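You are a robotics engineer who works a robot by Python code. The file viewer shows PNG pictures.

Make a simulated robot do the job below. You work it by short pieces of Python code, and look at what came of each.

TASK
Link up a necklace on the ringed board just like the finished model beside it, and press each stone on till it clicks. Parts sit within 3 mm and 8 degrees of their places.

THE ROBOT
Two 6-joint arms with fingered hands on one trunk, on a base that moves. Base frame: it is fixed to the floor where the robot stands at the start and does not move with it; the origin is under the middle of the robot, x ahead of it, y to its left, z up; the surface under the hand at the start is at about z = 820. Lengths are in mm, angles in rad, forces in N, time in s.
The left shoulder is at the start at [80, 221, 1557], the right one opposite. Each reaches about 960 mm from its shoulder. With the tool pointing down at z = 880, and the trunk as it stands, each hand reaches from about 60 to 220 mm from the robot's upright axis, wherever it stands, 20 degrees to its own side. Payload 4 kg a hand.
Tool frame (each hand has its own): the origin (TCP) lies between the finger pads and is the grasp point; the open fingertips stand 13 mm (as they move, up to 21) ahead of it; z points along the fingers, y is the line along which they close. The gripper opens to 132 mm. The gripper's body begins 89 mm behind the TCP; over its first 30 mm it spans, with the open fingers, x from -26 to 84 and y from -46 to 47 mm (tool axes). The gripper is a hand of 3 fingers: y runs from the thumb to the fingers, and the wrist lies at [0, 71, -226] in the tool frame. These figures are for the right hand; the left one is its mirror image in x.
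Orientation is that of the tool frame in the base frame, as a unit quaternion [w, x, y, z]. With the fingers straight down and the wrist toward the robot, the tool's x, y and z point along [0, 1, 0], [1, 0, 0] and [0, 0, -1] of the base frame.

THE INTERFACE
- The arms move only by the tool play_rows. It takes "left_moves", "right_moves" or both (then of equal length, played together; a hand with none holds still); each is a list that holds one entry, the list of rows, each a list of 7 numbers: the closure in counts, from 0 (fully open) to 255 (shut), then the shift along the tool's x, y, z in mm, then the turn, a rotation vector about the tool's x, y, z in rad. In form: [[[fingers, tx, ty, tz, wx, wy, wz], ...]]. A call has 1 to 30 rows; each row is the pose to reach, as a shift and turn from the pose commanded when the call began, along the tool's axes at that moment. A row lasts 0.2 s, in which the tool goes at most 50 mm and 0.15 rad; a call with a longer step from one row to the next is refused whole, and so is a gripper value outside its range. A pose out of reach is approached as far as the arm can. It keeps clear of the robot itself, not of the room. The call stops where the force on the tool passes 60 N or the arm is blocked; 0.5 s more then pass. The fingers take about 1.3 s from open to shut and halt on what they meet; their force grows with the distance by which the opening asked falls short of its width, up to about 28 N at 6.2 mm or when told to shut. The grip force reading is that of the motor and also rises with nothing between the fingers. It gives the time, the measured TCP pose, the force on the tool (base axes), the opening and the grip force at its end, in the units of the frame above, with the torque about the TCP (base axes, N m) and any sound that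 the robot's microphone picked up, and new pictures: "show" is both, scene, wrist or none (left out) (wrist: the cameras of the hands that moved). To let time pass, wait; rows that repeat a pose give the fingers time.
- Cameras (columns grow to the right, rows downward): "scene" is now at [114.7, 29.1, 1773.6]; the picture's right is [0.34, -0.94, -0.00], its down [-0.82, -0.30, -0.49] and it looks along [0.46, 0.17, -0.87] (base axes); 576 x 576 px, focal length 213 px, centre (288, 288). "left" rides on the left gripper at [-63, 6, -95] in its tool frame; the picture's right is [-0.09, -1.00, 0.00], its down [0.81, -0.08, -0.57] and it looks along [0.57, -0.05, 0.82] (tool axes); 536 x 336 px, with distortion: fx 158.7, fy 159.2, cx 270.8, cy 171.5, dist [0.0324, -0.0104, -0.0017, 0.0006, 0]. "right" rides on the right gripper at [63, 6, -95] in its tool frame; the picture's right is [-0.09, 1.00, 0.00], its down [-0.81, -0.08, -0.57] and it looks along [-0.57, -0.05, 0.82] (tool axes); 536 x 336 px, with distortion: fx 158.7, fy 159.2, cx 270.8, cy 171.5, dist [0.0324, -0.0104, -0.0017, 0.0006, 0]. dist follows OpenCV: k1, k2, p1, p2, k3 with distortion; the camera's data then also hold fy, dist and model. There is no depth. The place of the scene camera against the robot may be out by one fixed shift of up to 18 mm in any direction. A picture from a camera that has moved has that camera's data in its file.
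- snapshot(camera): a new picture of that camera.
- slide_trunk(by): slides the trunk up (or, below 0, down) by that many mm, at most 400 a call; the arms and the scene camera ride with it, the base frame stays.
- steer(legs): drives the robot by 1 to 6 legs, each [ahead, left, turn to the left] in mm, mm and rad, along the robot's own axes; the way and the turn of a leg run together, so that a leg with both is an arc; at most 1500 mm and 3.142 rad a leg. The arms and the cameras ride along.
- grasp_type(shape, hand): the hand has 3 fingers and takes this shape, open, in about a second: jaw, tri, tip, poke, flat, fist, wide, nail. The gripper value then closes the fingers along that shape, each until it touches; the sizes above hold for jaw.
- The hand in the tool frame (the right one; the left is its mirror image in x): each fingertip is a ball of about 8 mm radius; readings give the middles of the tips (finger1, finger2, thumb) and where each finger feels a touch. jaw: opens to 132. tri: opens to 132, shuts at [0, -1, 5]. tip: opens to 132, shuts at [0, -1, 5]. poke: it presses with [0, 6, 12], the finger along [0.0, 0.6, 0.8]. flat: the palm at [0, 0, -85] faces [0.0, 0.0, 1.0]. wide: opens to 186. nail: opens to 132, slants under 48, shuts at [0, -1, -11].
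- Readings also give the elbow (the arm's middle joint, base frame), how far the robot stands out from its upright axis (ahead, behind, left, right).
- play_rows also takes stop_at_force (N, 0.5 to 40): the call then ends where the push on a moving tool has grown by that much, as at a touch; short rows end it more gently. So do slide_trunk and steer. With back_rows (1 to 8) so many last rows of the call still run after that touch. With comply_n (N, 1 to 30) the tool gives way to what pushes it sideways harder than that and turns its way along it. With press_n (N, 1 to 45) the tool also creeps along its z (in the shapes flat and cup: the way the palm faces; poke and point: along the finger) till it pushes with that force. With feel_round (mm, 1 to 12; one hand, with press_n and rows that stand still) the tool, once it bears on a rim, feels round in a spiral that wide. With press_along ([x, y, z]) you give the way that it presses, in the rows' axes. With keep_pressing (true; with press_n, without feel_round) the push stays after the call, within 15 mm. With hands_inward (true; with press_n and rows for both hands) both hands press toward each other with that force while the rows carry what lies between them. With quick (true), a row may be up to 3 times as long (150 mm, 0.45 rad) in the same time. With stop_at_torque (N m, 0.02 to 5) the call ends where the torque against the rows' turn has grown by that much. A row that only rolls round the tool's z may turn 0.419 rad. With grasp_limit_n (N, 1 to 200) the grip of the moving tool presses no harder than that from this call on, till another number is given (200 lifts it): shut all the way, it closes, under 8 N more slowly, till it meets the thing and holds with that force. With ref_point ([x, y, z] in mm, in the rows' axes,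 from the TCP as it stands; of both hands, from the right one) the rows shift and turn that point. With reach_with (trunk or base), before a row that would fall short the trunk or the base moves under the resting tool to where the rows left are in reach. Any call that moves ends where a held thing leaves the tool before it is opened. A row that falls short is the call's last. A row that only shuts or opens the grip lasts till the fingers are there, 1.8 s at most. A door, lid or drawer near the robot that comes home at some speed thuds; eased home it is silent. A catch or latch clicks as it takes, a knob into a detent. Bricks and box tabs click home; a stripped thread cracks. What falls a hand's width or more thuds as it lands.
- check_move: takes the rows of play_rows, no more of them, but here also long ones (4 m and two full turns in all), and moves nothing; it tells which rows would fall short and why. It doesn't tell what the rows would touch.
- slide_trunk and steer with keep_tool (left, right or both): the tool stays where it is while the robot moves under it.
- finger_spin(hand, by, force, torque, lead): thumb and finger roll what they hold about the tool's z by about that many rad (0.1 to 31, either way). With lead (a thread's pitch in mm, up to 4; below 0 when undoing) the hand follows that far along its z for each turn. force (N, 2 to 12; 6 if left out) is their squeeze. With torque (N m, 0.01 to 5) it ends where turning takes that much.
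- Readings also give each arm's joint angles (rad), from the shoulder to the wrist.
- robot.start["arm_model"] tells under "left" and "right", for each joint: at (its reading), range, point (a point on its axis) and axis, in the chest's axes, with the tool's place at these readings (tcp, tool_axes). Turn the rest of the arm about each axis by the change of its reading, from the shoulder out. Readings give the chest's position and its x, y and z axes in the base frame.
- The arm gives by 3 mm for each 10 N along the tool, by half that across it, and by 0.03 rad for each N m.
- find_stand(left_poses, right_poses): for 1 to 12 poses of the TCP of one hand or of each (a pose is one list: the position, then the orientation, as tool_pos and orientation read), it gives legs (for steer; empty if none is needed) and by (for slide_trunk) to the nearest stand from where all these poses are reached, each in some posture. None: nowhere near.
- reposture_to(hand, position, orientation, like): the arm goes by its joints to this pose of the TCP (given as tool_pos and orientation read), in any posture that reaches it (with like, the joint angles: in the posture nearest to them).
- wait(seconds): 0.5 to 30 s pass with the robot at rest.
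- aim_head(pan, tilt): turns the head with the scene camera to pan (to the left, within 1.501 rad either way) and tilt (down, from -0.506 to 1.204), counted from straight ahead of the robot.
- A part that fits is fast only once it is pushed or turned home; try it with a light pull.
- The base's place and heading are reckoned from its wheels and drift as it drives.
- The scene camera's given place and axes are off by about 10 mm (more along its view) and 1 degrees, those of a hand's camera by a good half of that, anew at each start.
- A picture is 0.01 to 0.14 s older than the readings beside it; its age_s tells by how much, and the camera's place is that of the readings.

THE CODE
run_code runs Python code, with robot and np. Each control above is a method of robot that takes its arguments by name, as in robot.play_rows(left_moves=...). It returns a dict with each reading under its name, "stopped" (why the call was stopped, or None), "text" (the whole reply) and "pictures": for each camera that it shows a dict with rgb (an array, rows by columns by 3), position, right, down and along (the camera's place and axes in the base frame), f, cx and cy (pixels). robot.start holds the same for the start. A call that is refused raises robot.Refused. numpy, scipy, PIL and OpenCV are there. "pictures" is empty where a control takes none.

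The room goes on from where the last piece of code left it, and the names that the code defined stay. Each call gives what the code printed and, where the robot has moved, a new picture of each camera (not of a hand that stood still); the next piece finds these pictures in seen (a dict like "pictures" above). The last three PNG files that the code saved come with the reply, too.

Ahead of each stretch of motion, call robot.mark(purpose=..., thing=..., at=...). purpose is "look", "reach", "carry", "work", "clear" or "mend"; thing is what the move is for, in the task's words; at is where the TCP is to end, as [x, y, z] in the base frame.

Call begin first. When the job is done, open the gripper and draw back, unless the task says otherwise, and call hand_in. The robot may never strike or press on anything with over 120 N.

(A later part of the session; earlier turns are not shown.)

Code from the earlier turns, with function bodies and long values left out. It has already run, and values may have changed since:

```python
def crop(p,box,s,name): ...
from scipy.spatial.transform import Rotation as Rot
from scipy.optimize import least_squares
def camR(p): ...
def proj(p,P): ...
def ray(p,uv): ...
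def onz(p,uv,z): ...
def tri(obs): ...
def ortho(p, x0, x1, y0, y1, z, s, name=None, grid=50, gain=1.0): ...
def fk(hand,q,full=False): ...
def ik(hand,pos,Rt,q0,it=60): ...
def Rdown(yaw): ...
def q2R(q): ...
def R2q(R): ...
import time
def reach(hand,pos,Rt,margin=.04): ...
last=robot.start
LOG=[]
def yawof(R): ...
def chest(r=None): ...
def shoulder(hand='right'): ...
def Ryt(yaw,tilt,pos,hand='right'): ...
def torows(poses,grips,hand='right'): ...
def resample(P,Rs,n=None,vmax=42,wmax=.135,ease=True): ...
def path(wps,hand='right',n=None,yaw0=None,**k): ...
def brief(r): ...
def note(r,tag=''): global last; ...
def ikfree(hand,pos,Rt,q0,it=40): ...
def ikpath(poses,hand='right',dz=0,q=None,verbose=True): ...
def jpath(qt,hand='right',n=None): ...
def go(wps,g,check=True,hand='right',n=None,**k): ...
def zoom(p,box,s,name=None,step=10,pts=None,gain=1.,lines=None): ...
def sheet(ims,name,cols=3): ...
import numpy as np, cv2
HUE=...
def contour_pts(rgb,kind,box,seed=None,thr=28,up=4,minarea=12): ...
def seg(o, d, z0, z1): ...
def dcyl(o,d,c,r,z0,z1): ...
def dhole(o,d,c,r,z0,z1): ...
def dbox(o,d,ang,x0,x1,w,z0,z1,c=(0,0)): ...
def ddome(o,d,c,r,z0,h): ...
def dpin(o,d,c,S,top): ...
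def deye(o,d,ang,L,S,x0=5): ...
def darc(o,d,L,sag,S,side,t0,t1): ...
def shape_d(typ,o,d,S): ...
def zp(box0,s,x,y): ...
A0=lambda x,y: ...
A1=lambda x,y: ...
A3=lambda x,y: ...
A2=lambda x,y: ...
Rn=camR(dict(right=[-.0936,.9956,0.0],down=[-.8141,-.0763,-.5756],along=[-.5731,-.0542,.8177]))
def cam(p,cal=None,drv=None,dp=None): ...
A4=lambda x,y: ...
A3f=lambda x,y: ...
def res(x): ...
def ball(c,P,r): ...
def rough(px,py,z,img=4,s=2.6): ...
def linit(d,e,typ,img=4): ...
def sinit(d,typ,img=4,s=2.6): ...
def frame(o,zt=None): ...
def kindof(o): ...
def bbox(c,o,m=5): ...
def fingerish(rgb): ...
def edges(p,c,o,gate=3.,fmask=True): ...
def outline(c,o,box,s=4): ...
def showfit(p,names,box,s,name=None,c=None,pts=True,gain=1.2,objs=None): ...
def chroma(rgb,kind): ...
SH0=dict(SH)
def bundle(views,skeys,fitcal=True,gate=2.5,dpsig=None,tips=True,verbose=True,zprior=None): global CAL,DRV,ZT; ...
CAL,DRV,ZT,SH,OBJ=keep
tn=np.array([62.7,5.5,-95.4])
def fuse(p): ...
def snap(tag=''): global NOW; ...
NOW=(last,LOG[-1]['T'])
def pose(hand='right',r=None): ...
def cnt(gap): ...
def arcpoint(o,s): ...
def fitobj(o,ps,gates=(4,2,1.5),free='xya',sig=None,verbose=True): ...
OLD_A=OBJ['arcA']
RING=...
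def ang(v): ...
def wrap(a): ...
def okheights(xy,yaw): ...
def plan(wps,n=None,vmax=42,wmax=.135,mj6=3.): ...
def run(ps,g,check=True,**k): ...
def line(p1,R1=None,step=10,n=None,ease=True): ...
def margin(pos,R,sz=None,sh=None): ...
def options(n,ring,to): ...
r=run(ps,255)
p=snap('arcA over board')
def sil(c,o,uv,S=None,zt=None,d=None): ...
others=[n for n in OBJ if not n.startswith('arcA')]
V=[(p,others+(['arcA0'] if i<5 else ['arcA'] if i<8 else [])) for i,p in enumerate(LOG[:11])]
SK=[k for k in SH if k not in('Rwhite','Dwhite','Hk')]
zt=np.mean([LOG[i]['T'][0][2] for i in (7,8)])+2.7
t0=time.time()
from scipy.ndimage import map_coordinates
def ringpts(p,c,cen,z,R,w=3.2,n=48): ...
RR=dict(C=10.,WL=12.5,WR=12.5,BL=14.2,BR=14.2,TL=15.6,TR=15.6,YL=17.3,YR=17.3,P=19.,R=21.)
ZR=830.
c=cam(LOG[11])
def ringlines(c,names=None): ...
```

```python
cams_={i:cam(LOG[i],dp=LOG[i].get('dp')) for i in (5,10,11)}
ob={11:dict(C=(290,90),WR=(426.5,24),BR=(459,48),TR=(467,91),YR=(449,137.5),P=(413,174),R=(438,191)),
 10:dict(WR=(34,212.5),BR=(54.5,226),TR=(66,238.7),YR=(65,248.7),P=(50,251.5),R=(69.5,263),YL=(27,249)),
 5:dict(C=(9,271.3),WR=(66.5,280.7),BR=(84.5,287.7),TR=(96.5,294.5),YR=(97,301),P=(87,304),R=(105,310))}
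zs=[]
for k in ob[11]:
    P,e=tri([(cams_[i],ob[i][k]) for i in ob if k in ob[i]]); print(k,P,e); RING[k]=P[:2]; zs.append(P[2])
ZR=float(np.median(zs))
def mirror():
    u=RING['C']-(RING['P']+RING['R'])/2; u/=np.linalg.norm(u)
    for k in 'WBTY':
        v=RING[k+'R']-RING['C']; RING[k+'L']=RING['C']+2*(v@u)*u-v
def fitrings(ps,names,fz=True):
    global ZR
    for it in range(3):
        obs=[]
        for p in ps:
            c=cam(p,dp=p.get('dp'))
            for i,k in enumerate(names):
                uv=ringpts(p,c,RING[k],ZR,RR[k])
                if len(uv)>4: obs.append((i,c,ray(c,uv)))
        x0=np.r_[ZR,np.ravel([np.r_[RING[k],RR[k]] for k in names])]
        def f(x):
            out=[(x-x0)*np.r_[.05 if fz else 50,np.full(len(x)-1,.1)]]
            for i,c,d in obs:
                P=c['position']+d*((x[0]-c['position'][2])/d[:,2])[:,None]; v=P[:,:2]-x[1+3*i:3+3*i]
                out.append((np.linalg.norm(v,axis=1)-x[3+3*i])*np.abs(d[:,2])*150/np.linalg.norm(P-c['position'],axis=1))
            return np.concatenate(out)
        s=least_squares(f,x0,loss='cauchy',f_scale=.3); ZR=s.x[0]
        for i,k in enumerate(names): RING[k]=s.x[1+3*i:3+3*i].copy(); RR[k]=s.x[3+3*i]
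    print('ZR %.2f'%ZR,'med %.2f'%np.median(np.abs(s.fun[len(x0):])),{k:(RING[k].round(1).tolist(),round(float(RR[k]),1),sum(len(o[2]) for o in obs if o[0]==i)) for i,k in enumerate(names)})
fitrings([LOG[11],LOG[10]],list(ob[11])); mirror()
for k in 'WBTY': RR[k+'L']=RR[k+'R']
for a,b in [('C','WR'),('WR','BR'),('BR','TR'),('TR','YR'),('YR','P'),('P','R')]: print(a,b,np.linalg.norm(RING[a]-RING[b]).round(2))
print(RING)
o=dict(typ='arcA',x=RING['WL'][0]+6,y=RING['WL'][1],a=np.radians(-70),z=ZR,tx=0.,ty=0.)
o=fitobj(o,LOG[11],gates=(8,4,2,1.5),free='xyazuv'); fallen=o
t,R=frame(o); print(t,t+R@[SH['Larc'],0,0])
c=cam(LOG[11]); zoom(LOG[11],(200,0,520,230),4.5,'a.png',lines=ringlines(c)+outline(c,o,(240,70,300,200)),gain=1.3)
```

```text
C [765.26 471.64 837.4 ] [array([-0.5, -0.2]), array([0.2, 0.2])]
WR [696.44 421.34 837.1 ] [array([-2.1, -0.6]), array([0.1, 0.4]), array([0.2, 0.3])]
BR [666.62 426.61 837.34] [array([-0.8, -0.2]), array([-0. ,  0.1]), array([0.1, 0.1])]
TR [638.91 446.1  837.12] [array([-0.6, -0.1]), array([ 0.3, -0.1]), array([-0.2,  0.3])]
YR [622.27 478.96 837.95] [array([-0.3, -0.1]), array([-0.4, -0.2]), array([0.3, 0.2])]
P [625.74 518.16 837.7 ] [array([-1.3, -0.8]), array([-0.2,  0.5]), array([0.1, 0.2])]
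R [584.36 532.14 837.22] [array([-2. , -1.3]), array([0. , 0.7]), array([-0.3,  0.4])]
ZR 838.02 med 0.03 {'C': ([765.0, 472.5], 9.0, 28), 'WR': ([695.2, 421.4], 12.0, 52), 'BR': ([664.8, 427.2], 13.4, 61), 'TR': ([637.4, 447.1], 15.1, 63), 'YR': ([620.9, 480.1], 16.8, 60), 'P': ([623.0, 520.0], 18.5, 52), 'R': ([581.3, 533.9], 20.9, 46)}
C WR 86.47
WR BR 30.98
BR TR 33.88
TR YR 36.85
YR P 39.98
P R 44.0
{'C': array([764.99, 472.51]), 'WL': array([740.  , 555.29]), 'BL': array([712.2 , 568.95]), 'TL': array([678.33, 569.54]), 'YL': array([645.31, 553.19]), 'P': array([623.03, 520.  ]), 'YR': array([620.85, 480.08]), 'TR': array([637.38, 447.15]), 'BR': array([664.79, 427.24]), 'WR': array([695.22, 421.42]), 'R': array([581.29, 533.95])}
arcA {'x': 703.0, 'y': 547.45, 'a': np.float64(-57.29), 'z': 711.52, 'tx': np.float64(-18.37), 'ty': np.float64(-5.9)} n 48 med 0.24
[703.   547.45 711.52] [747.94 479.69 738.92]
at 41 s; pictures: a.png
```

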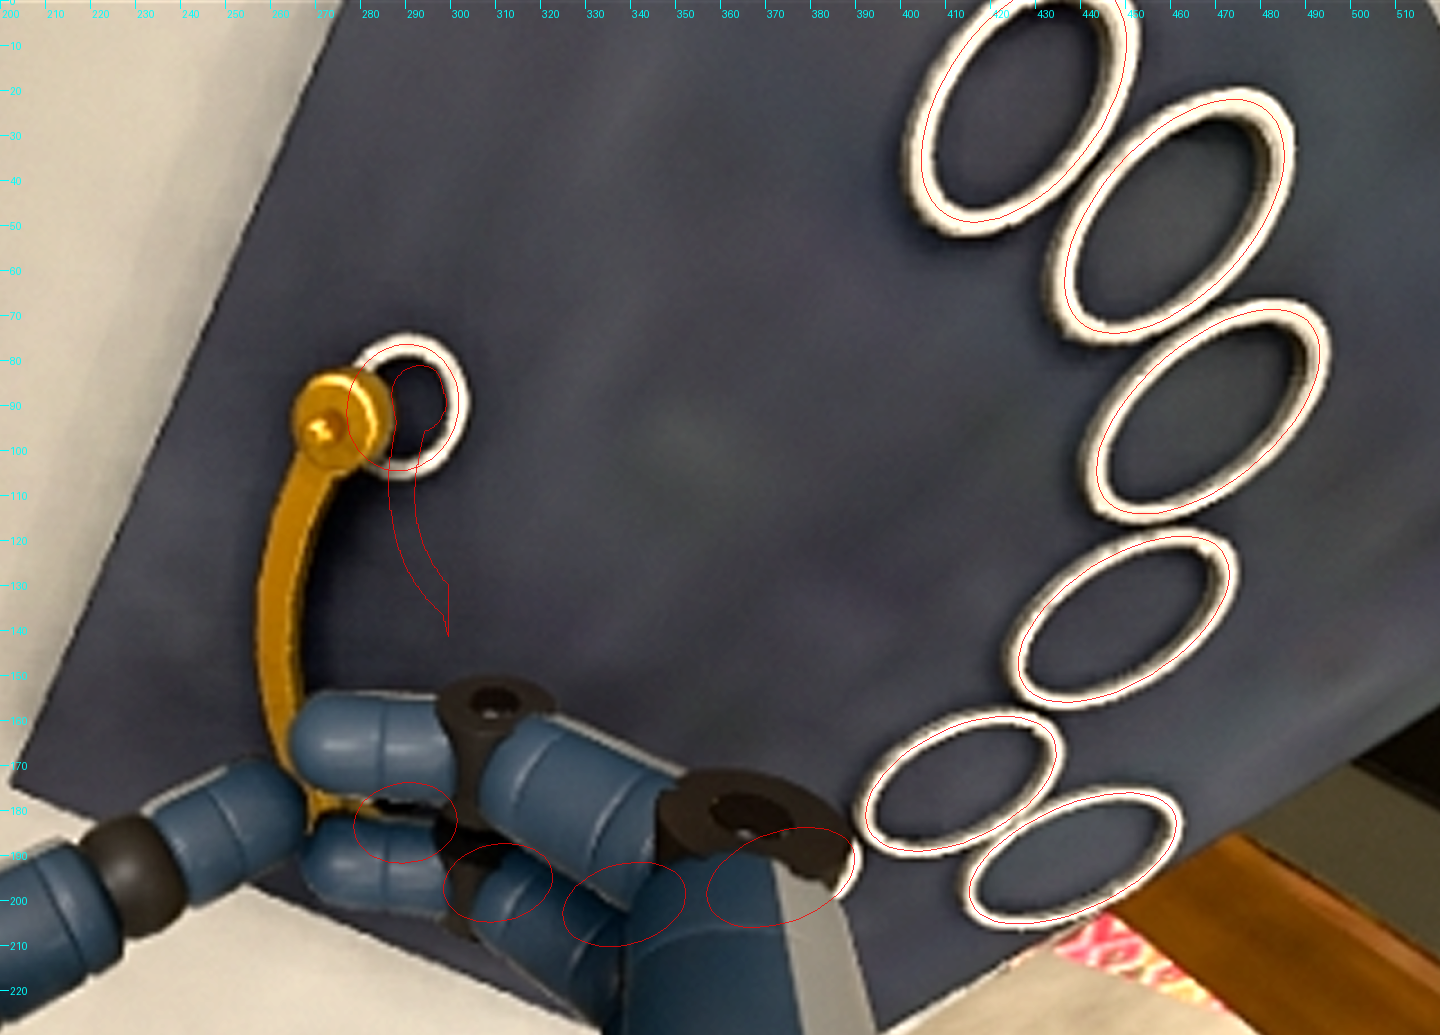

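```python
def fingerish(rgb):
    f=cv2.GaussianBlur(rgb.astype(np.float32),(0,0),.6)+4; r,g,b=f[...,0],f[...,1],f[...,2]; L=f.mean(2)
    m=(g>1.13*r)&(b>1.28*r)&(b<1.55*g)&(b>1.06*g)&(L<150)
    m=cv2.morphologyEx(m.astype(np.uint8),cv2.MORPH_OPEN,np.ones((3,3),np.uint8))
    n,lab,st,_=cv2.connectedComponentsWithStats(m); m=np.isin(lab,[i for i in range(1,n) if st[i,4]>150])
    return cv2.dilate(m.astype(np.uint8),cv2.getStructuringElement(cv2.MORPH_ELLIPSE,(7,7)))>0
for p in LOG: p.pop('fm',None)
SH.update(Lblue=31.1,Lteal=33.8,Lyellow=36.85,Lpink=40.,Lred=43.8,Larc=86.3)
ZB=835.5
o=dict(typ='arcA',x=RING['WL'][0]+8,y=RING['WL'][1]+2,a=np.radians(-73),z=837.5,tx=0.,ty=0.)
o=fitobj(o,LOG[11],gates=(8,4,2),free='xya'); o=fitobj(o,LOG[11],gates=(2,1.5),free='xyauv')
g,tang=arcpoint(dict(o),-3); print(g,tang,margin(g,Rdown(np.radians(tang-90))))
robot.mark(purpose='mend',thing='first arc link',at=list(g))
r=run(line([g[0],g[1],857],Rdown(np.radians(tang-90-1)),n=3),cnt(22))
p=snap('arcA regrip hover')
o=fitobj(o,[LOG[11],p],gates=(4,2,1.5),free='xyazuv'); fallen=o
t,R=frame(o); print(t,t+R@[SH['Larc'],0,0],'roll',np.degrees(np.arcsin(R[2,1])))
c=cam(p); zoom(p,(220,60,360,230),6,'a.png',lines=ringlines(c)+outline(c,o,(240,60,320,220)),gain=1.3)
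```

```text
arcA {'x': 754.1, 'y': 558.03, 'a': np.float64(-76.64)} n 192 med 0.57
arcA {'x': 752.91, 'y': 557.24, 'a': np.float64(-77.28), 'tx': np.float64(-9.6), 'ty': np.float64(20.88)} n 191 med 0.15
[773.9  520.73 835.89] -75.03862043804627 (np.float64(65.0), np.float64(10.0), 100)
ik err max 0.1 qmin [-0.53  0.25  0.    1.35 -0.2  -0.96 -2.86] qmax [-0.52  0.26  0.    1.37 -0.18 -0.94 -2.82] end [-0.52  0.26  0.    1.35 -0.2  -0.94 -2.82]
t 42.0 stop None | pos [774.  519.4 857.7] yaw -165.9 z [-0. -0. -1.] F [-0.4, -0.7, -0.9] gap 21.7 grip 0.0 {}
arcA {'x': 752.77, 'y': 557.07, 'a': np.float64(-76.65), 'z': 841.64, 'tx': np.float64(-7.35), 'ty': np.float64(22.48)} n 453 med 0.21
[752.77 557.07 841.64] [773.27 473.29 844.51] roll -23.56551928478215
at 42 s; pictures: scene, right, a.png
```

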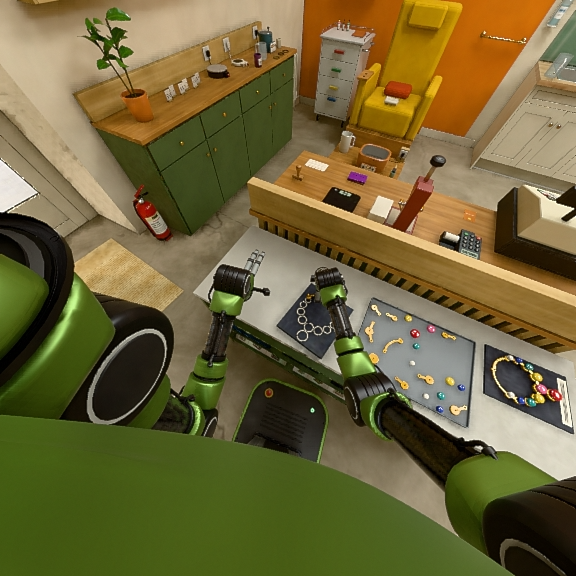

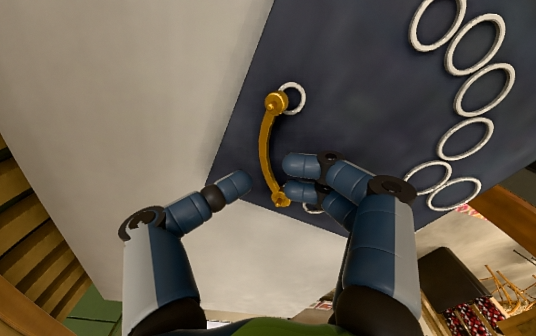

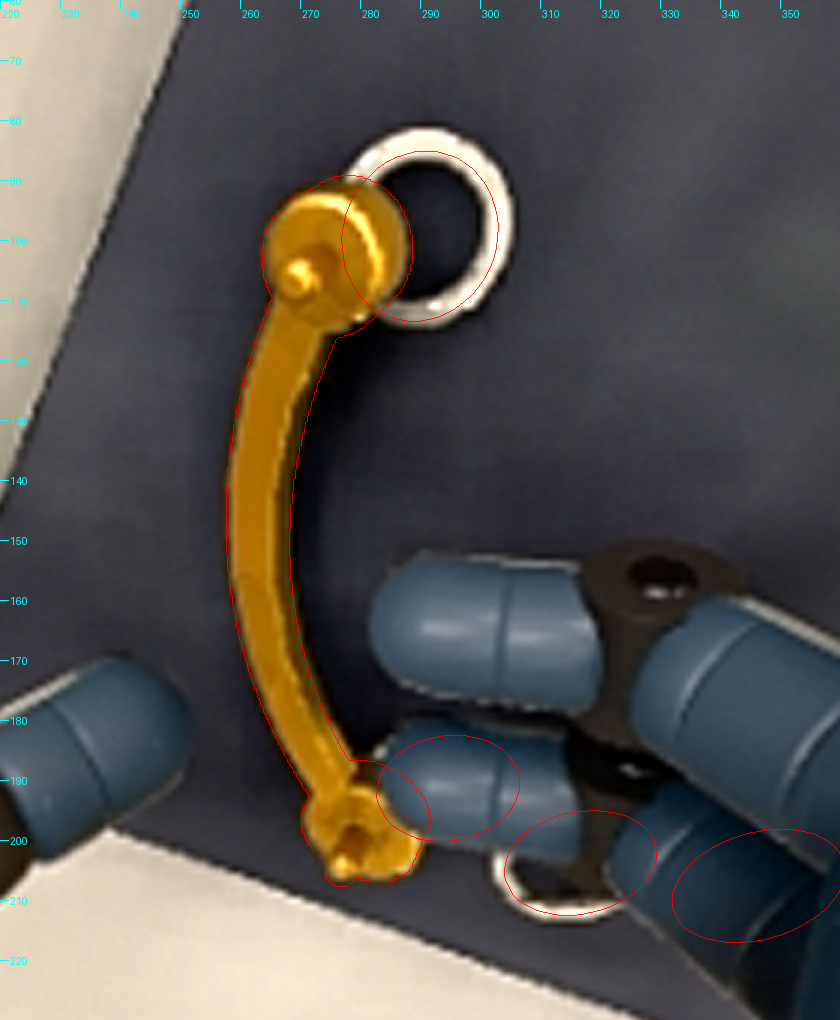

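```python
fitrings([LOG[11],LOG[12],LOG[10]],list(ob[11]),fz=False); mirror()
def place_of(typ,ring,to):
    a=np.radians(ang(RING[to]-RING[ring])); return dict(typ=typ,x=RING[ring][0],y=RING[ring][1],a=a,z=ZB)
GA=place_of('arcA','WL','C'); h,tang=arcpoint(GA,-3); print(h,tang,margin(h,Rdown(np.radians(tang-91))))
Rg=Rdown(np.radians(tang-91))
robot.mark(purpose='mend',thing='first arc link',at=list(h-[0,0,2]))
p0,R0=pose()
ps=resample([p0,[h[0],h[1],848],[h[0],h[1],ZB+1.5]],[R0,Rg,Rg],vmax=7)
r=run(ps,cnt(37))
r=run([pose()]*3,cnt(37),check=False,press_n=1.5)
p=snap('arcA astride'); c=cam(p)
zoom(p,(200,60,360,230),6,'a.png',lines=ringlines(c)+outline(c,GA,(240,60,320,230)),gain=1.3)
```

```text
ZR 838.02 med 0.10 {'C': ([764.9, 472.3], 9.0, 55), 'WR': ([695.1, 421.1], 12.0, 83), 'BR': ([664.6, 426.9], 13.4, 108), 'TR': ([637.1, 446.9], 15.1, 110), 'YR': ([620.6, 480.0], 16.8, 110), 'P': ([622.8, 519.9], 18.5, 84), 'R': ([581.1, 533.9], 21.0, 82)}
[763.84 520.37 835.5 ] -71.06874050090889 (np.float64(64.9), np.float64(6.2), 108)
ik err max 0.1 qmin [-0.53  0.23  0.    1.33 -0.19 -0.93 -2.89] qmax [-0.53  0.24  0.    1.36 -0.16 -0.88 -2.84] end [-0.53  0.23  0.    1.33 -0.16 -0.88 -2.89]
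t 43.4 stop None | pos [764.6 521.5 836.6] yaw -162.2 z [ 0.    0.01 -1.  ] F [-0.3, 0.7, -0.5] gap 36.1 grip 0.0 {}
t 44.3 stop None | pos [762.8 519.9 836.1] yaw -162.2 z [ 0.  0. -1.] F [0.3, -0.3, -0.6] gap 36.1 grip 0.0 {}
at 44 s; pictures: scene, right, a.png
```

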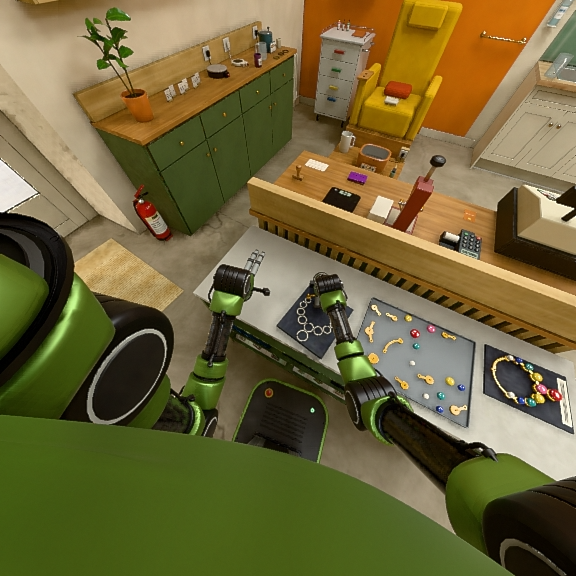

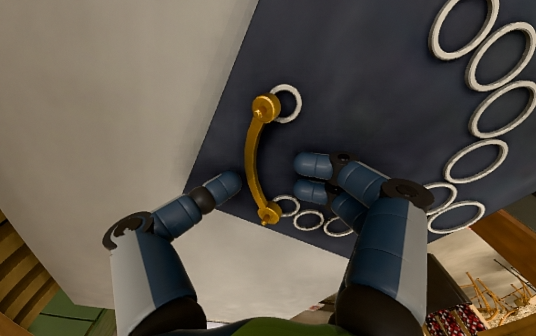

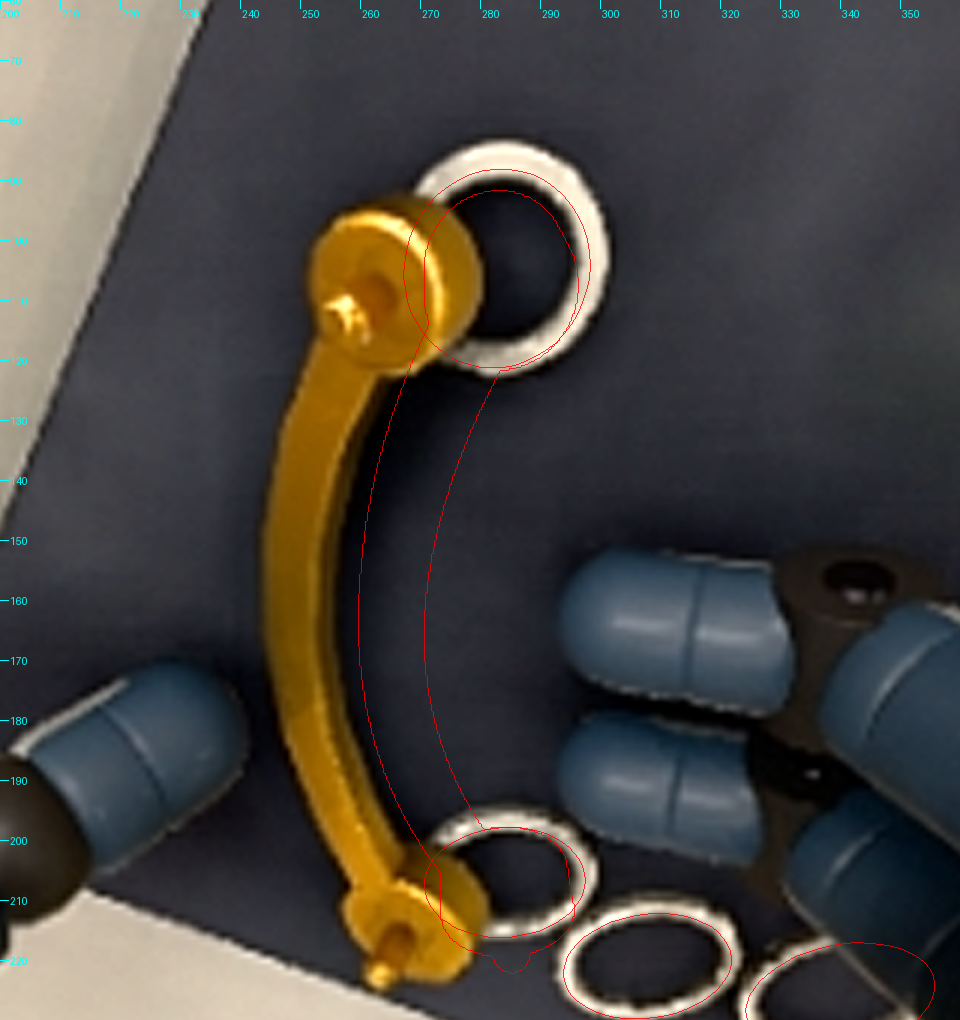

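```python
def ringres(c,d,cen,R,z):
    P=c['position']+d*((z-c['position'][2])/d[:,2])[:,None]
    v=P[:,:2]-cen; n=np.linalg.norm(v,axis=1); u=v/n[:,None]
    k=np.sqrt(np.clip(1-((d[:,:2]*u).sum(1))**2,.02,1))
    return (n-R)*k*c['f']/np.linalg.norm(P-c['position'],axis=1)
def camrays(p,uv):
    q=dict(p); q.update(right=[1,0,0],down=[0,1,0],along=[0,0,1]); return ray(q,uv)
def axes(c): return np.array([c['right'],c['down'],c['along']])
DPS=np.r_[[.45]*3,[.0011]*3]
def boardBA(ps,names=None,fitcal=False,verbose=True,its=3):
    global ZR,CAL
    names=names or list(RING); nr=len(names)
    for it in range(its):
        obs=[]
        for vi,p in enumerate(ps):
            c=cam(p,dp=p.get('dp'))
            for i,k in enumerate(names):
                uv=ringpts(p,c,RING[k],ZR,RR[k],n=32)
                if len(uv)>3: obs.append((vi,i,camrays(p,uv)))
        x0=np.r_[CAL,ZR,np.ravel([np.r_[RING[k],RR[k]] for k in names]),np.ravel([p.get('dp',np.zeros(6)) for p in ps])]; j=7+3*nr
        pm=x0.copy(); pm[j:]=0; sg=np.r_[np.array([.5,.5,.3,.001,.001,.0015])*(1 if fitcal else 1e-3),3,np.full(3*nr,5.),np.tile(DPS,len(ps))]
        def f(x):
            cs=[cam(p,x[:6],None,x[j+6*i:j+6*i+6]) for i,p in enumerate(ps)]
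            r=np.concatenate([ringres(cs[vi],d@axes(cs[vi]),x[7+3*i:9+3*i],x[9+3*i],x[6]) for vi,i,d in obs])
            return np.r_[(x-pm)/sg,np.sign(r)*np.sqrt(np.log1p((r/.3)**2))*.3/.4]
        s=least_squares(f,x0,x_scale=sg,max_nfev=8); x=s.x; ZR=x[6]; CAL=x[:6].copy()
        for i,k in enumerate(names): RING[k]=x[7+3*i:9+3*i].copy(); RR[k]=x[9+3*i]
        for i,p in enumerate(ps): p['dp']=x[j+6*i:j+6*i+6].copy()
    if verbose:
        print('ZR %.2f'%ZR,'med %.2f'%(np.median(np.abs(s.fun[len(x0):]))*.4),'CAL',CAL[:3],CAL[3:].round(4).tolist())
        print({k:(RING[k].round(1).tolist(),round(float(RR[k]),1)) for k in names}); print(np.array([p['dp']*[1,1,1,1e3,1e3,1e3] for p in ps]))
boardBA([LOG[11],LOG[12],LOG[13]])
for a,b in [('C','WR'),('WR','BR'),('BR','TR'),('TR','YR'),('YR','P'),('P','R'),('C','WL'),('WL','BL'),('BL','TL'),('TL','YL'),('YL','P')]: print(a,b,np.linalg.norm(RING[a]-RING[b]).round(2),end='; ')
p=LOG[13]; c=cam(p,dp=p['dp']); print(p['T'][0],p['T'][0]+p['dp'][:3])
zoom(p,(200,0,520,250),4.5,'a.png',lines=ringlines(c),gain=1.3)
```

```text
ZR 837.38 med 0.05 CAL [ 6.4   2.38 -4.44] [0.0052, -0.0134, 0.0095]
{'C': ([765.0, 472.0], 9.1), 'WL': ([740.2, 555.2], 12.1), 'BL': ([712.2, 569.0], 13.4), 'TL': ([678.1, 569.9], 14.9), 'YL': ([646.5, 553.2], 18.6), 'P': ([622.0, 520.0], 18.6), 'YR': ([619.8, 479.8], 16.9), 'TR': ([636.5, 446.6], 15.2), 'BR': ([664.0, 426.5], 13.5), 'WR': ([694.7, 420.6], 12.1), 'R': ([580.0, 534.0], 21.1)}
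[[ 0.1  -0.5   0.2   0.26 -0.16  0.31]
 [-0.12  0.1  -0.29 -0.41  0.42 -1.  ]
 [ 0.03  0.39  0.09  0.04 -0.03  0.66]]
C WR 87.08; WR BR 31.22; BR TR 34.09; TR YR 37.17; YR P 40.23; P R 44.24; C WL 86.79; WL BL 31.23; BL TL 34.08; TL YL 35.7; YL P 41.35; [763.82 520.04 835.57] [763.85 520.43 835.66]
at 44 s; pictures: a.png
```

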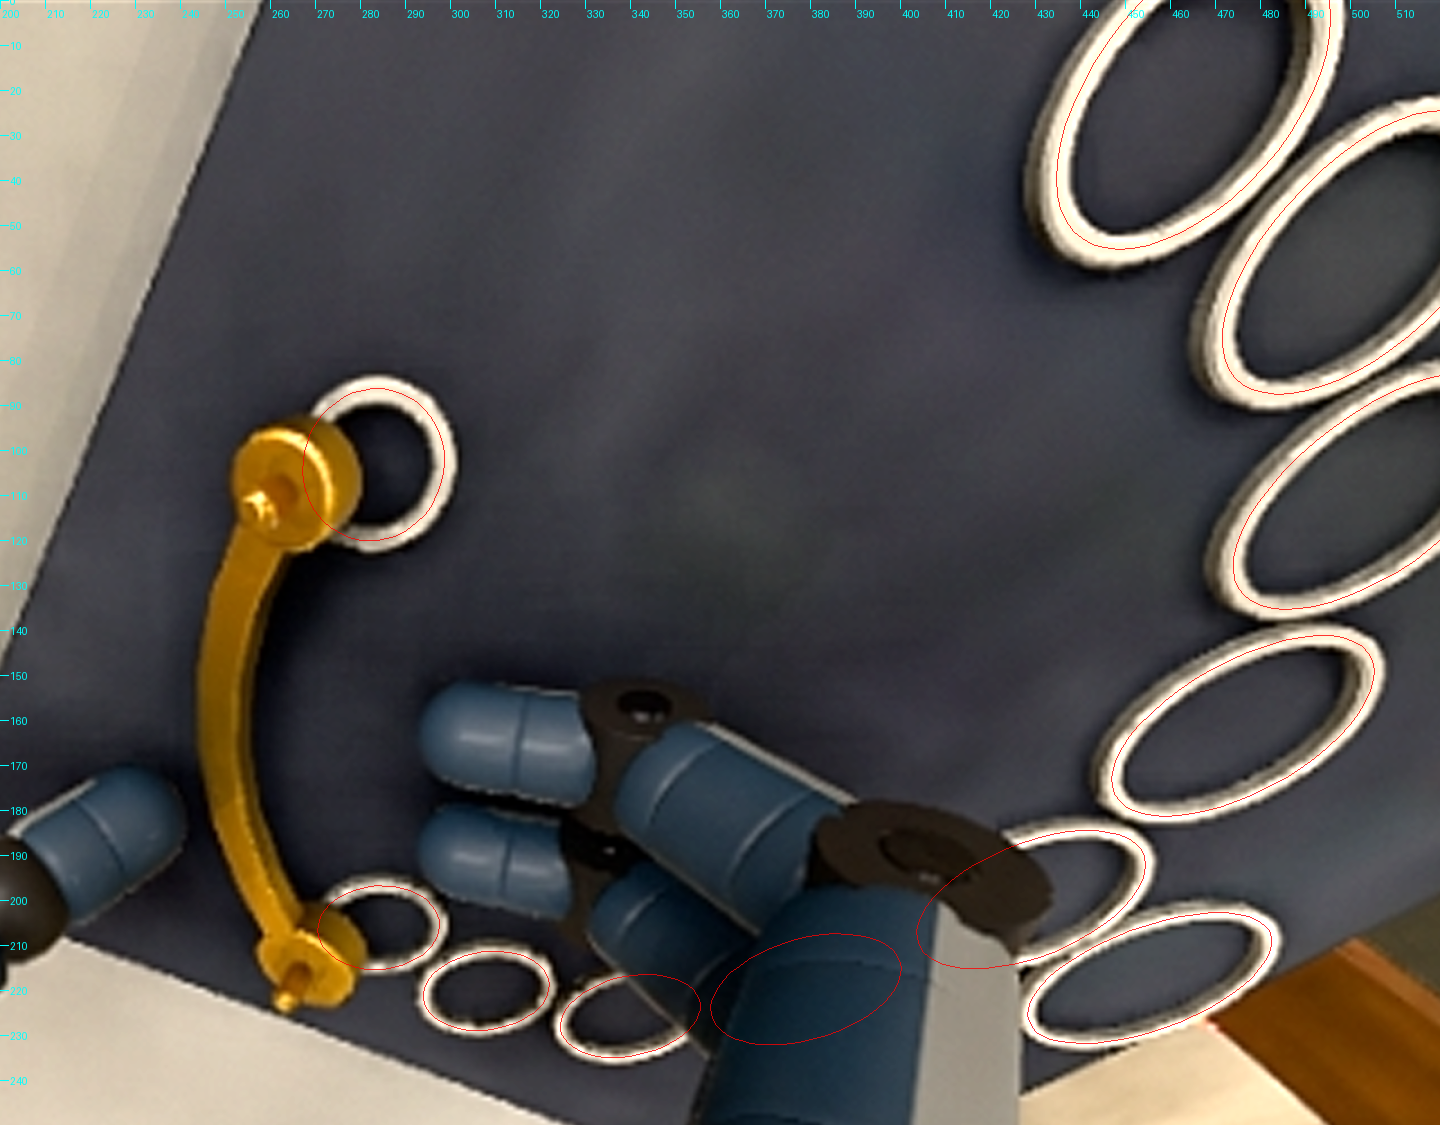

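```python
mirror(); RR['YL']=RR['YR']; ZB=834.6
def true_pose(p=None):
    p=p or LOG[-1]; d=p.get('dp',np.zeros(6)); c=cam(p,dp=d); R=(Rot.from_rotvec(CAL[3:]).as_matrix().T@axes(c)).T@Rn
    return c['position']-R@(tn+CAL[:3]),R
def adopt(p=None):
    global NOW
    NOW=(last,true_pose(p))
adopt(); print(pose()[0])
GA=place_of('arcA','WL','C'); h,tang=arcpoint(GA,-3); h[2]=832.7
Rg=pose()[1]
gaps=[37,37,31,26,21,17,13,9]
r=run([(h+[0,0,1],Rg)]+[(h,Rg)]*7,[cnt(g) for g in gaps],check=False)
p=snap('arcA pushed'); c=cam(p); print(r['right_fingertips'])
zoom(p,(200,60,360,230),6,'a.png',lines=outline(c,GA,(240,60,320,230)),gain=1.3)
```

```text
[763.89 520.43 835.65]
t 48.7 stop None | pos [764.1 521.2 833.4] yaw -162.2 z [ 0.    0.01 -1.  ] F [0.6, -0.9, 0.0] gap 9.0 grip 3.1 {'right_touch': [[12.8, 4.8, -7.9], None, [-1.4, -5.7, -7.9]]}
[[10.7, 10.7, -11.7], [-11.3, 11.5, -12.0], [-0.9, -11.7, -13.3]]
at 49 s; pictures: scene, right, a.png
```

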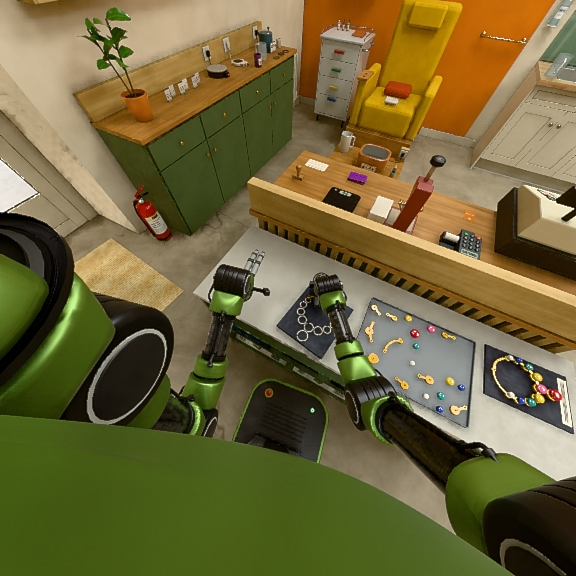

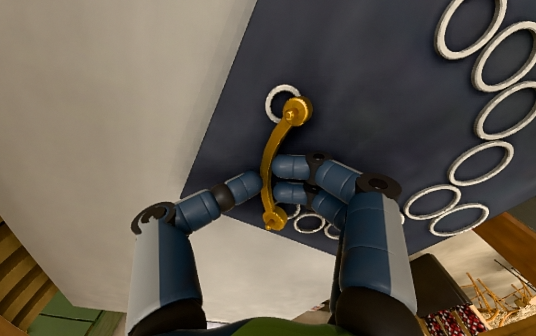

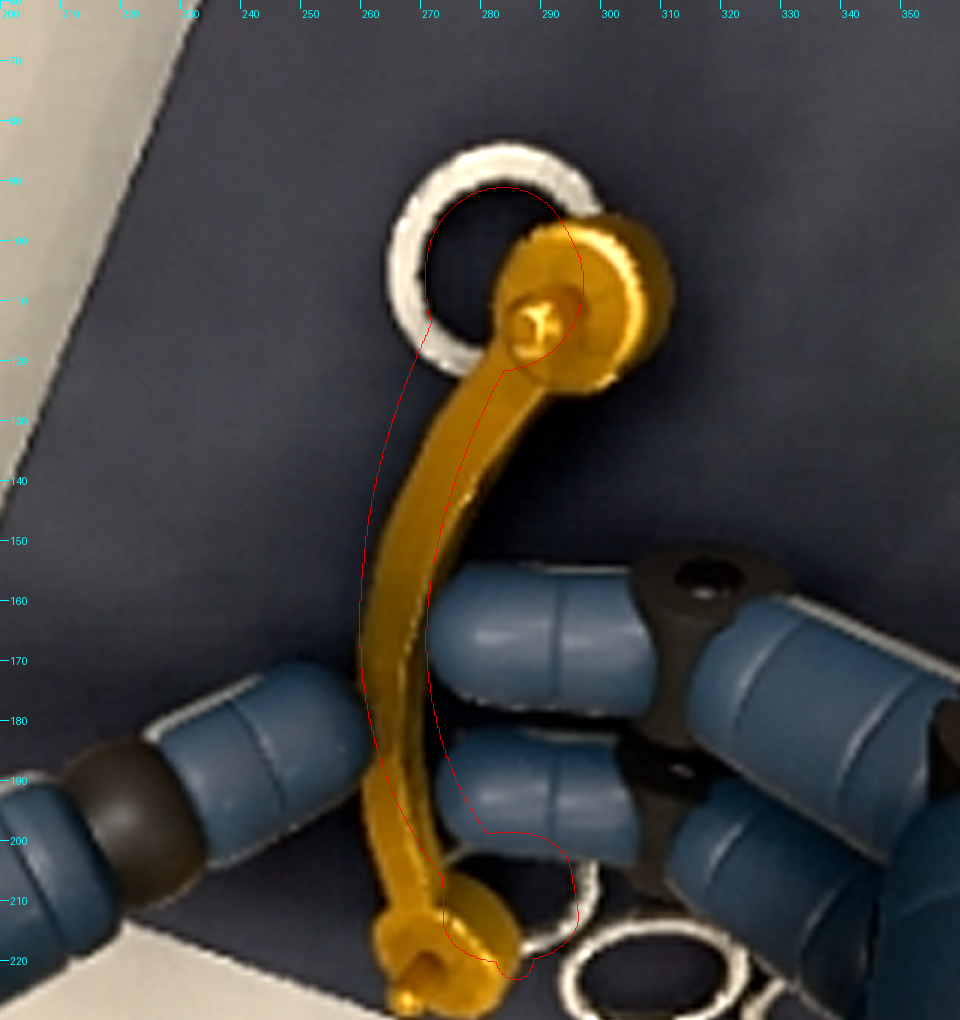

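```python
def locate(p,names=None,objs=(),verbose=True):
    """the picture's pose against the rings (and placed parts)"""
    names=names or [k for k in RING]
    for it in range(3):
        c=cam(p,dp=p.get('dp')); obs=[]
        for k in names:
            uv=ringpts(p,c,RING[k],ZR,RR[k],n=40)
            if len(uv)>5: obs.append((k,camrays(p,uv)))
        oo=[]
        for o in objs:
            uv=edges(p,c,o,1.5)
            if len(uv)>10: oo.append((o,camrays(p,uv[::2])))
        def f(x):
            c=cam(p,dp=x); A=axes(c)
            r=np.concatenate([np.zeros(0)]+[ringres(c,d@A,RING[k],RR[k],ZR) for k,d in obs]+[sil(c,o,None,d=d@A)*.6 for o,d in oo])
            return np.r_[x/DPS,np.sign(r)*np.sqrt(np.log1p((r/.3)**2))*.3/.4]
        s=least_squares(f,p.get('dp',np.zeros(6)),x_scale=DPS); p['dp']=s.x
    if verbose: print('located: dp',s.x*[1,1,1,1e3,1e3,1e3],'n',len(s.fun)-6,'med %.2f'%(np.median(np.abs(s.fun[6:]))*.4 if len(s.fun)>6 else 0),[k for k,d in obs])
p=LOG[-1]; locate(p); adopt(); print(pose()[0])
def report(o,G=None):
    t,R=frame(o); k=o['typ']; L=SH['Larc'] if k[0]=='a' else SH.get('L'+k[2:],0)
    print('  origin',t,'end',t+R@[L,0,0],'dir %.1f'%ang(R[:2,0]),'roll %.1f pitch %.1f'%(np.degrees(np.arcsin(R[2,1])),np.degrees(np.arcsin(R[2,0]))))
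o=dict(fallen,x=746,y=559,a=np.radians(-83))
o=fitobj(o,p,gates=(10,5,2),free='xya'); o=fitobj(o,p,gates=(3,2,1.5),free='xyazuv'); report(o); print(RING['WL'],RING['C'])
showfit(p,[o],(220,70,340,240),7,'a.png',gain=1.3)
```

```text
located: dp [-0.1  -0.14 -0.68  0.16 -0.31  0.36] n 260 med 0.06 ['C', 'WL', 'BL', 'TL', 'P', 'YR', 'TR', 'BR', 'WR', 'R']
[763.75 520.67 832.59]
arcA {'x': 746.3, 'y': 555.28, 'a': np.float64(-82.79)} n 265 med 0.42
arcA {'x': 747.15, 'y': 556.64, 'a': np.float64(-83.32), 'z': 843.62, 'tx': np.float64(-2.09), 'ty': np.float64(23.72)} n 269 med 0.22
  origin [747.15 556.64 843.62] end [756.98 470.91 842.62] dir -83.5 roll -23.8 pitch -0.7
[739.88 555.42] [764.99 472.04]
at 49 s; pictures: a.png
```

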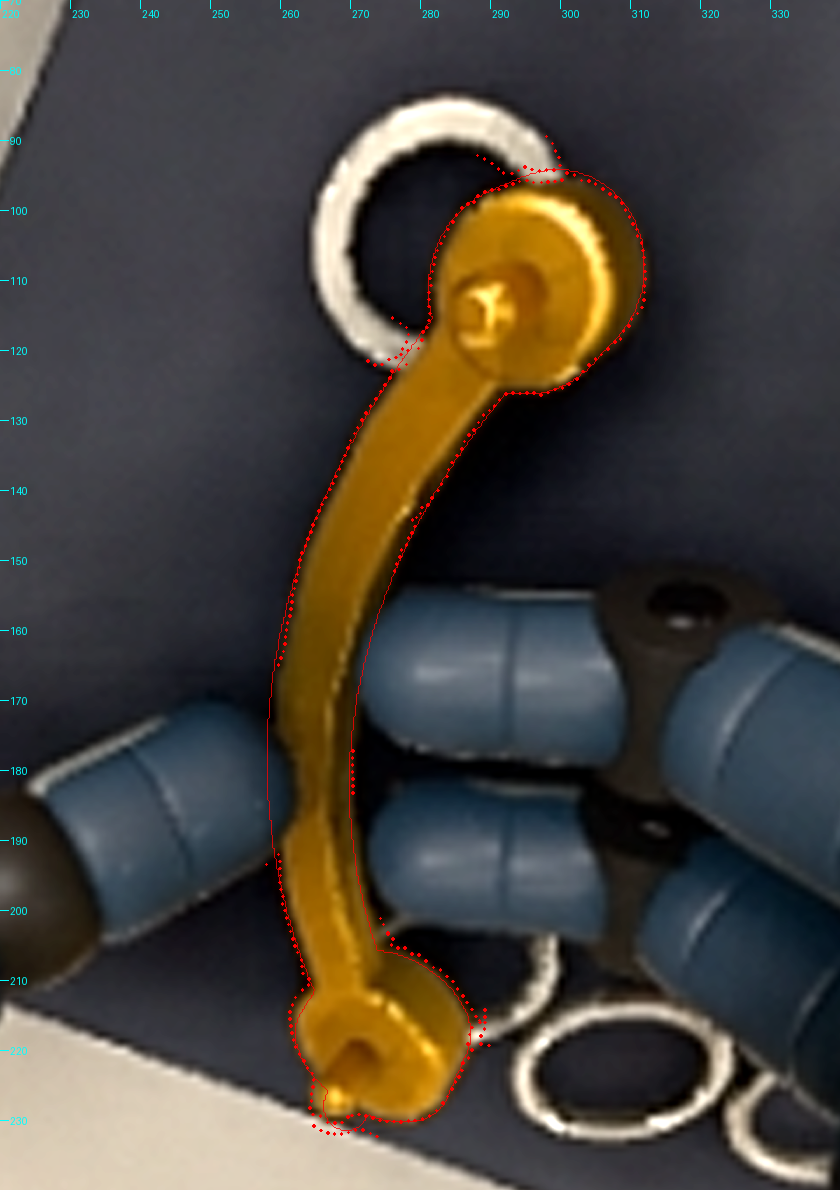

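```python
p0,R0=pose()
r=run([(p0,R0),(p0+[0,0,3],R0),(p0+[0,0,6],R0)],255,check=False,grasp_limit_n=5)
p=snap('arcA relift'); locate(p); adopt(); print(pose()[0],r['right_fingertips'])
o=fitobj(dict(o,z=o['z']+3),p,gates=(10,5,2),free='xya'); o=fitobj(o,p,gates=(3,2,1.5),free='xyazuv'); report(o)
showfit(p,[o],(220,70,340,240),7,'a.png',gain=1.3,pts=False)
```

```text
t 49.9 stop None | pos [763.  519.2 839.6] yaw -162.2 z [ 0.    0.01 -1.  ] F [0.3, -0.5, -0.3] gap 4.4 grip 5.5 {'right_touch': [None, [-11.2, 2.9, -4.8], [-0.8, -4.2, -6.2]]}
located: dp [ 0.97  0.56 -0.45 -0.77  0.34  0.4 ] n 241 med 0.05 ['BL', 'TL', 'P', 'YR', 'TR', 'BR', 'WR', 'R']
[764.09 519.87 838.5 ] [[12.5, 8.3, -12.1], [-12.2, 7.1, -11.4], [0.7, -8.6, -14.5]]
arcA {'x': 743.29, 'y': 554.42, 'a': np.float64(-75.39)} n 268 med 0.59
arcA {'x': 743.55, 'y': 552.97, 'a': np.float64(-76.7), 'z': 846.65, 'tx': np.float64(-10.52), 'ty': np.float64(30.08)} n 296 med 0.31
  origin [743.55 552.97 846.65] end [764.68 469.43 851.39] dir -75.8 roll -31.7 pitch 3.2
at 50 s; pictures: scene, right, a.png
```

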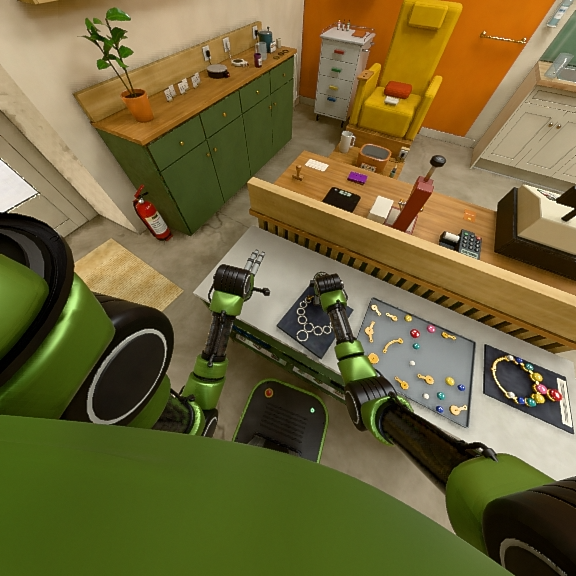

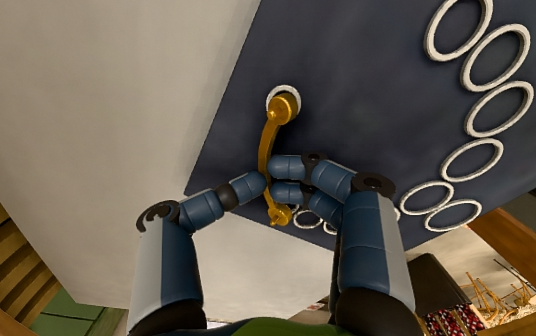

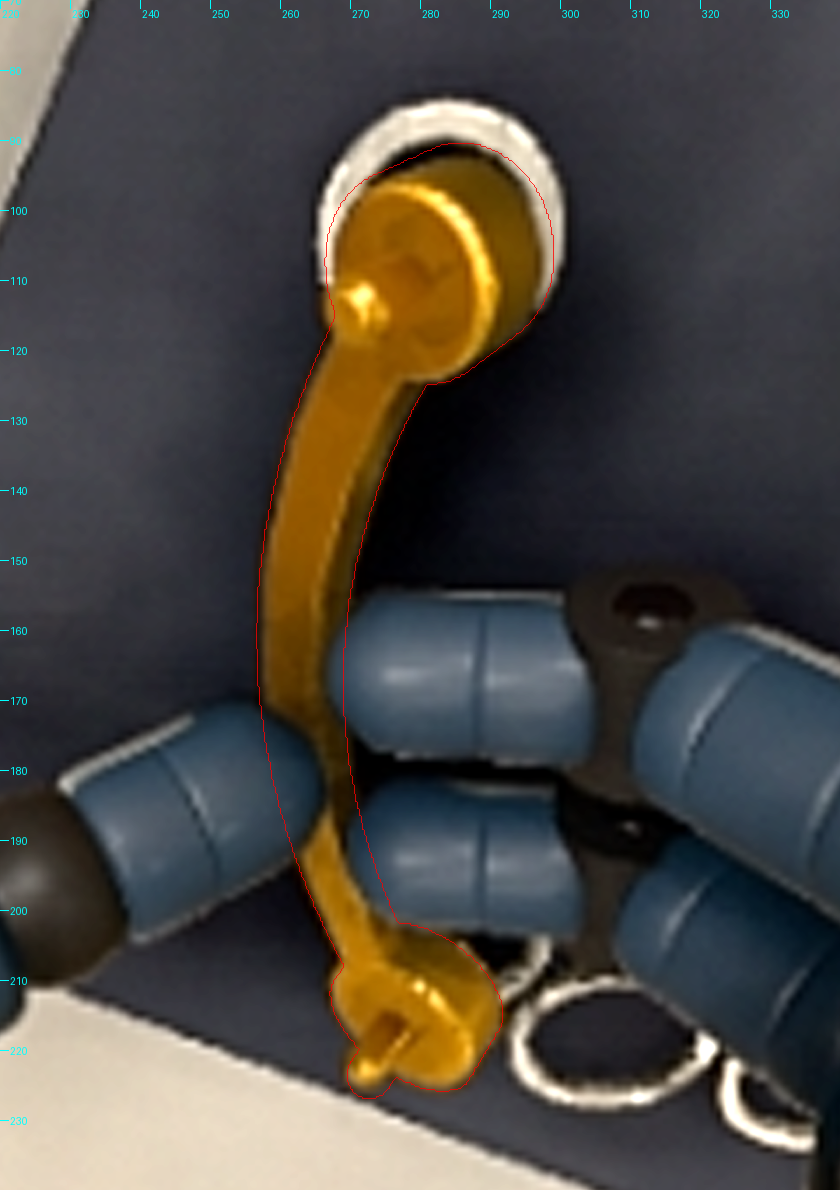

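```python
LIN=[False]
def chroma(rgb,kind):
    f=rgb.astype(np.float32)
    if kind=='white': return f.mean(2)
    C=f@np.array(HUE[kind],np.float32)
    return C if LIN[0] else C*170/(f.mean(2)+60)
def edges(p,c,o,gate=3.,fmask=True):
    b=bbox(c,o)
    if b is None: return np.zeros((0,2))
    LIN[0]=p['T'][0][1]>330
    uv=contour_pts(p['rgb'],kindof(o),b,thr=22 if kindof(o)=='white' else (45 if LIN[0] else 30)); LIN[0]=False
    if len(uv)==0: return uv
    if fmask:
        if 'fm' not in p: p['fm']=fingerish(p['rgb'])
        uv=uv[~p['fm'][np.round(uv[:,1]).astype(int),np.round(uv[:,0]).astype(int)]]
    if len(uv)==0: return uv
    return uv[np.abs(sil(c,o,uv))<gate]
for eb in (0,-.3):
    SH['eb']=eb
    o=fitobj(o,p,gates=(3,2,1.5),free='xyazuv'); report(o)
    f2=fitobj(fallen,LOG[11:14],gates=(3,2,1.5),free='xyazuv'); report(f2)
print(RING['WL'],RING['C'])
sheet([showfit(p,[o],(240,70,320,240),7,gain=1.3),showfit(LOG[13],[f2],(230,70,310,240),7,gain=1.3)],'a.png')
```

```text
arcA {'x': 743.43, 'y': 553.0, 'a': np.float64(-76.71), 'z': 845.99, 'tx': np.float64(-10.12), 'ty': np.float64(30.19)} n 267 med 0.26
  origin [743.43 553.   845.99] end [764.39 469.38 850.16] dir -75.9 roll -31.7 pitch 2.8
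arcA {'x': 751.97, 'y': 558.16, 'a': np.float64(-75.72), 'z': 839.48, 'tx': np.float64(-4.54), 'ty': np.float64(20.46)} n 772 med 0.16
  origin [751.97 558.16 839.48] end [773.08 474.49 838.53] dir -75.8 roll -20.9 pitch -0.6
arcA {'x': 743.75, 'y': 551.8, 'a': np.float64(-77.16), 'z': 847.26, 'tx': np.float64(-11.45), 'ty': np.float64(30.51)} n 266 med 0.25
  origin [743.75 551.8  847.26] end [764.65 468.31 853.52] dir -76.0 roll -32.3 pitch 4.2
arcA {'x': 752.12, 'y': 557.46, 'a': np.float64(-76.02), 'z': 840.33, 'tx': np.float64(-6.2), 'ty': np.float64(22.1)} n 772 med 0.25
  origin [752.12 557.46 840.33] end [773.15 473.77 841.32] dir -75.9 roll -22.9 pitch 0.7
[739.88 555.42] [764.99 472.04]
at 50 s; pictures: a.png
```

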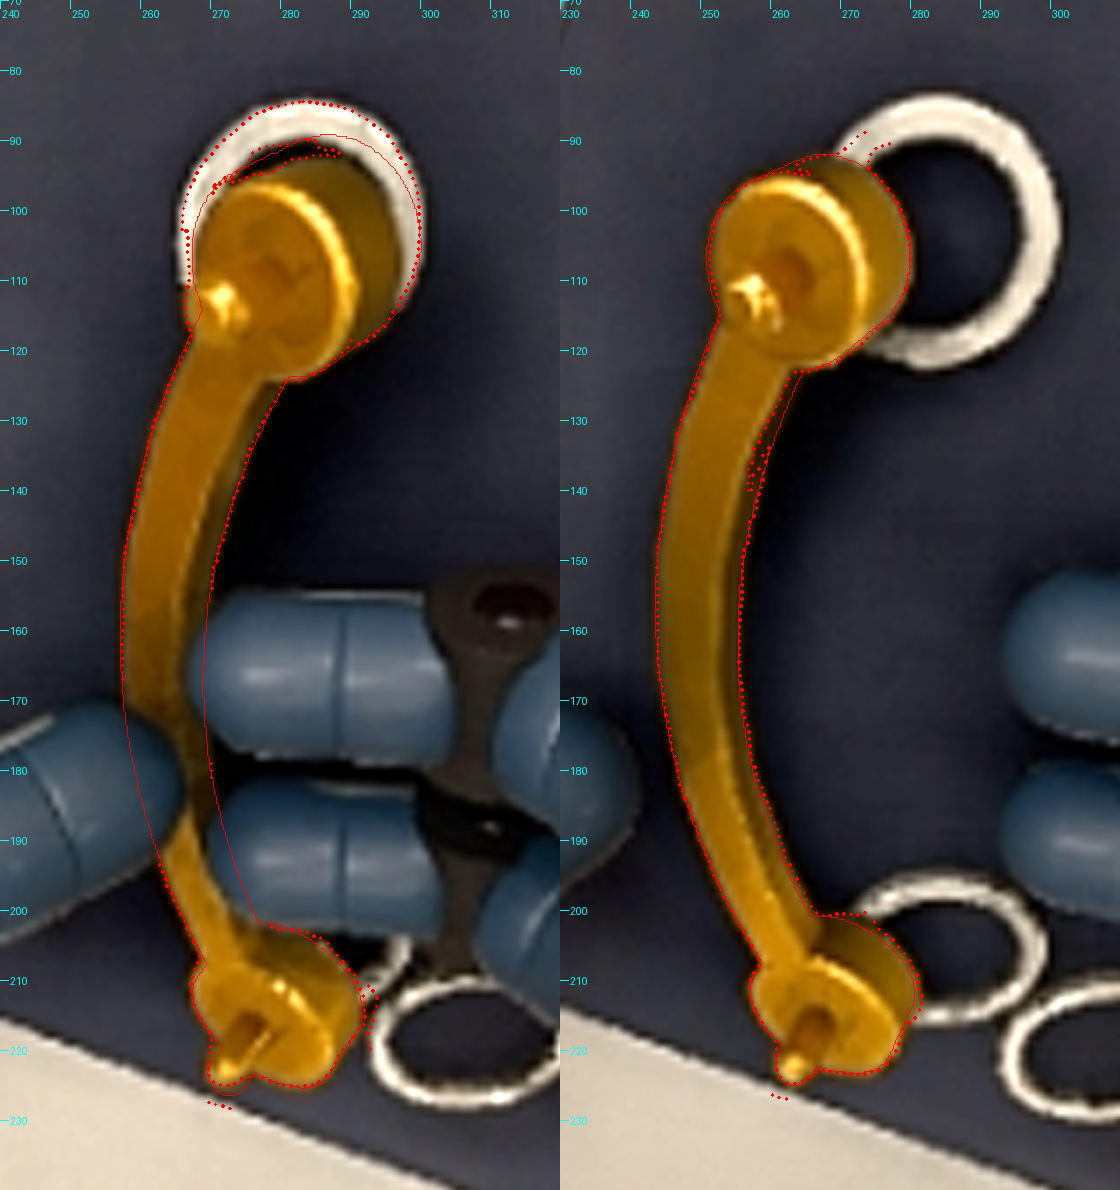

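```python
def chroma(rgb,kind):
    f=rgb.astype(np.float32)
    if kind=='white': return f.mean(2)
    if LIN[0] and kind in('gold','yellow'): return f@np.array([.75,.35,-1.24],np.float32)
    C=f@np.array(HUE[kind],np.float32)
    return C if LIN[0] else C*170/(f.mean(2)+60)
SH['eb']=0.
o=fitobj(o,p,gates=(3,2,1.5),free='xyazuv'); report(o)
f2=fitobj(fallen,LOG[11:14],gates=(3,2,1.5),free='xyazuv'); report(f2)
print(RING['WL'],RING['C'])
sheet([showfit(p,[o],(240,70,320,240),7,gain=1.3),showfit(LOG[13],[f2],(230,70,310,240),7,gain=1.3)],'a.png')
```

```text
arcA {'x': 743.2, 'y': 554.17, 'a': np.float64(-76.36), 'z': 845.12, 'tx': np.float64(-9.1), 'ty': np.float64(29.79)} n 250 med 0.17
  origin [743.2  554.17 845.12] end [764.25 470.52 847.72] dir -75.9 roll -31.1 pitch 1.7
arcA {'x': 751.98, 'y': 558.11, 'a': np.float64(-75.73), 'z': 839.56, 'tx': np.float64(-4.64), 'ty': np.float64(20.61)} n 774 med 0.17
  origin [751.98 558.11 839.56] end [773.09 474.44 838.7 ] dir -75.8 roll -21.1 pitch -0.6
[739.88 555.42] [764.99 472.04]
at 50 s; pictures: a.png
```

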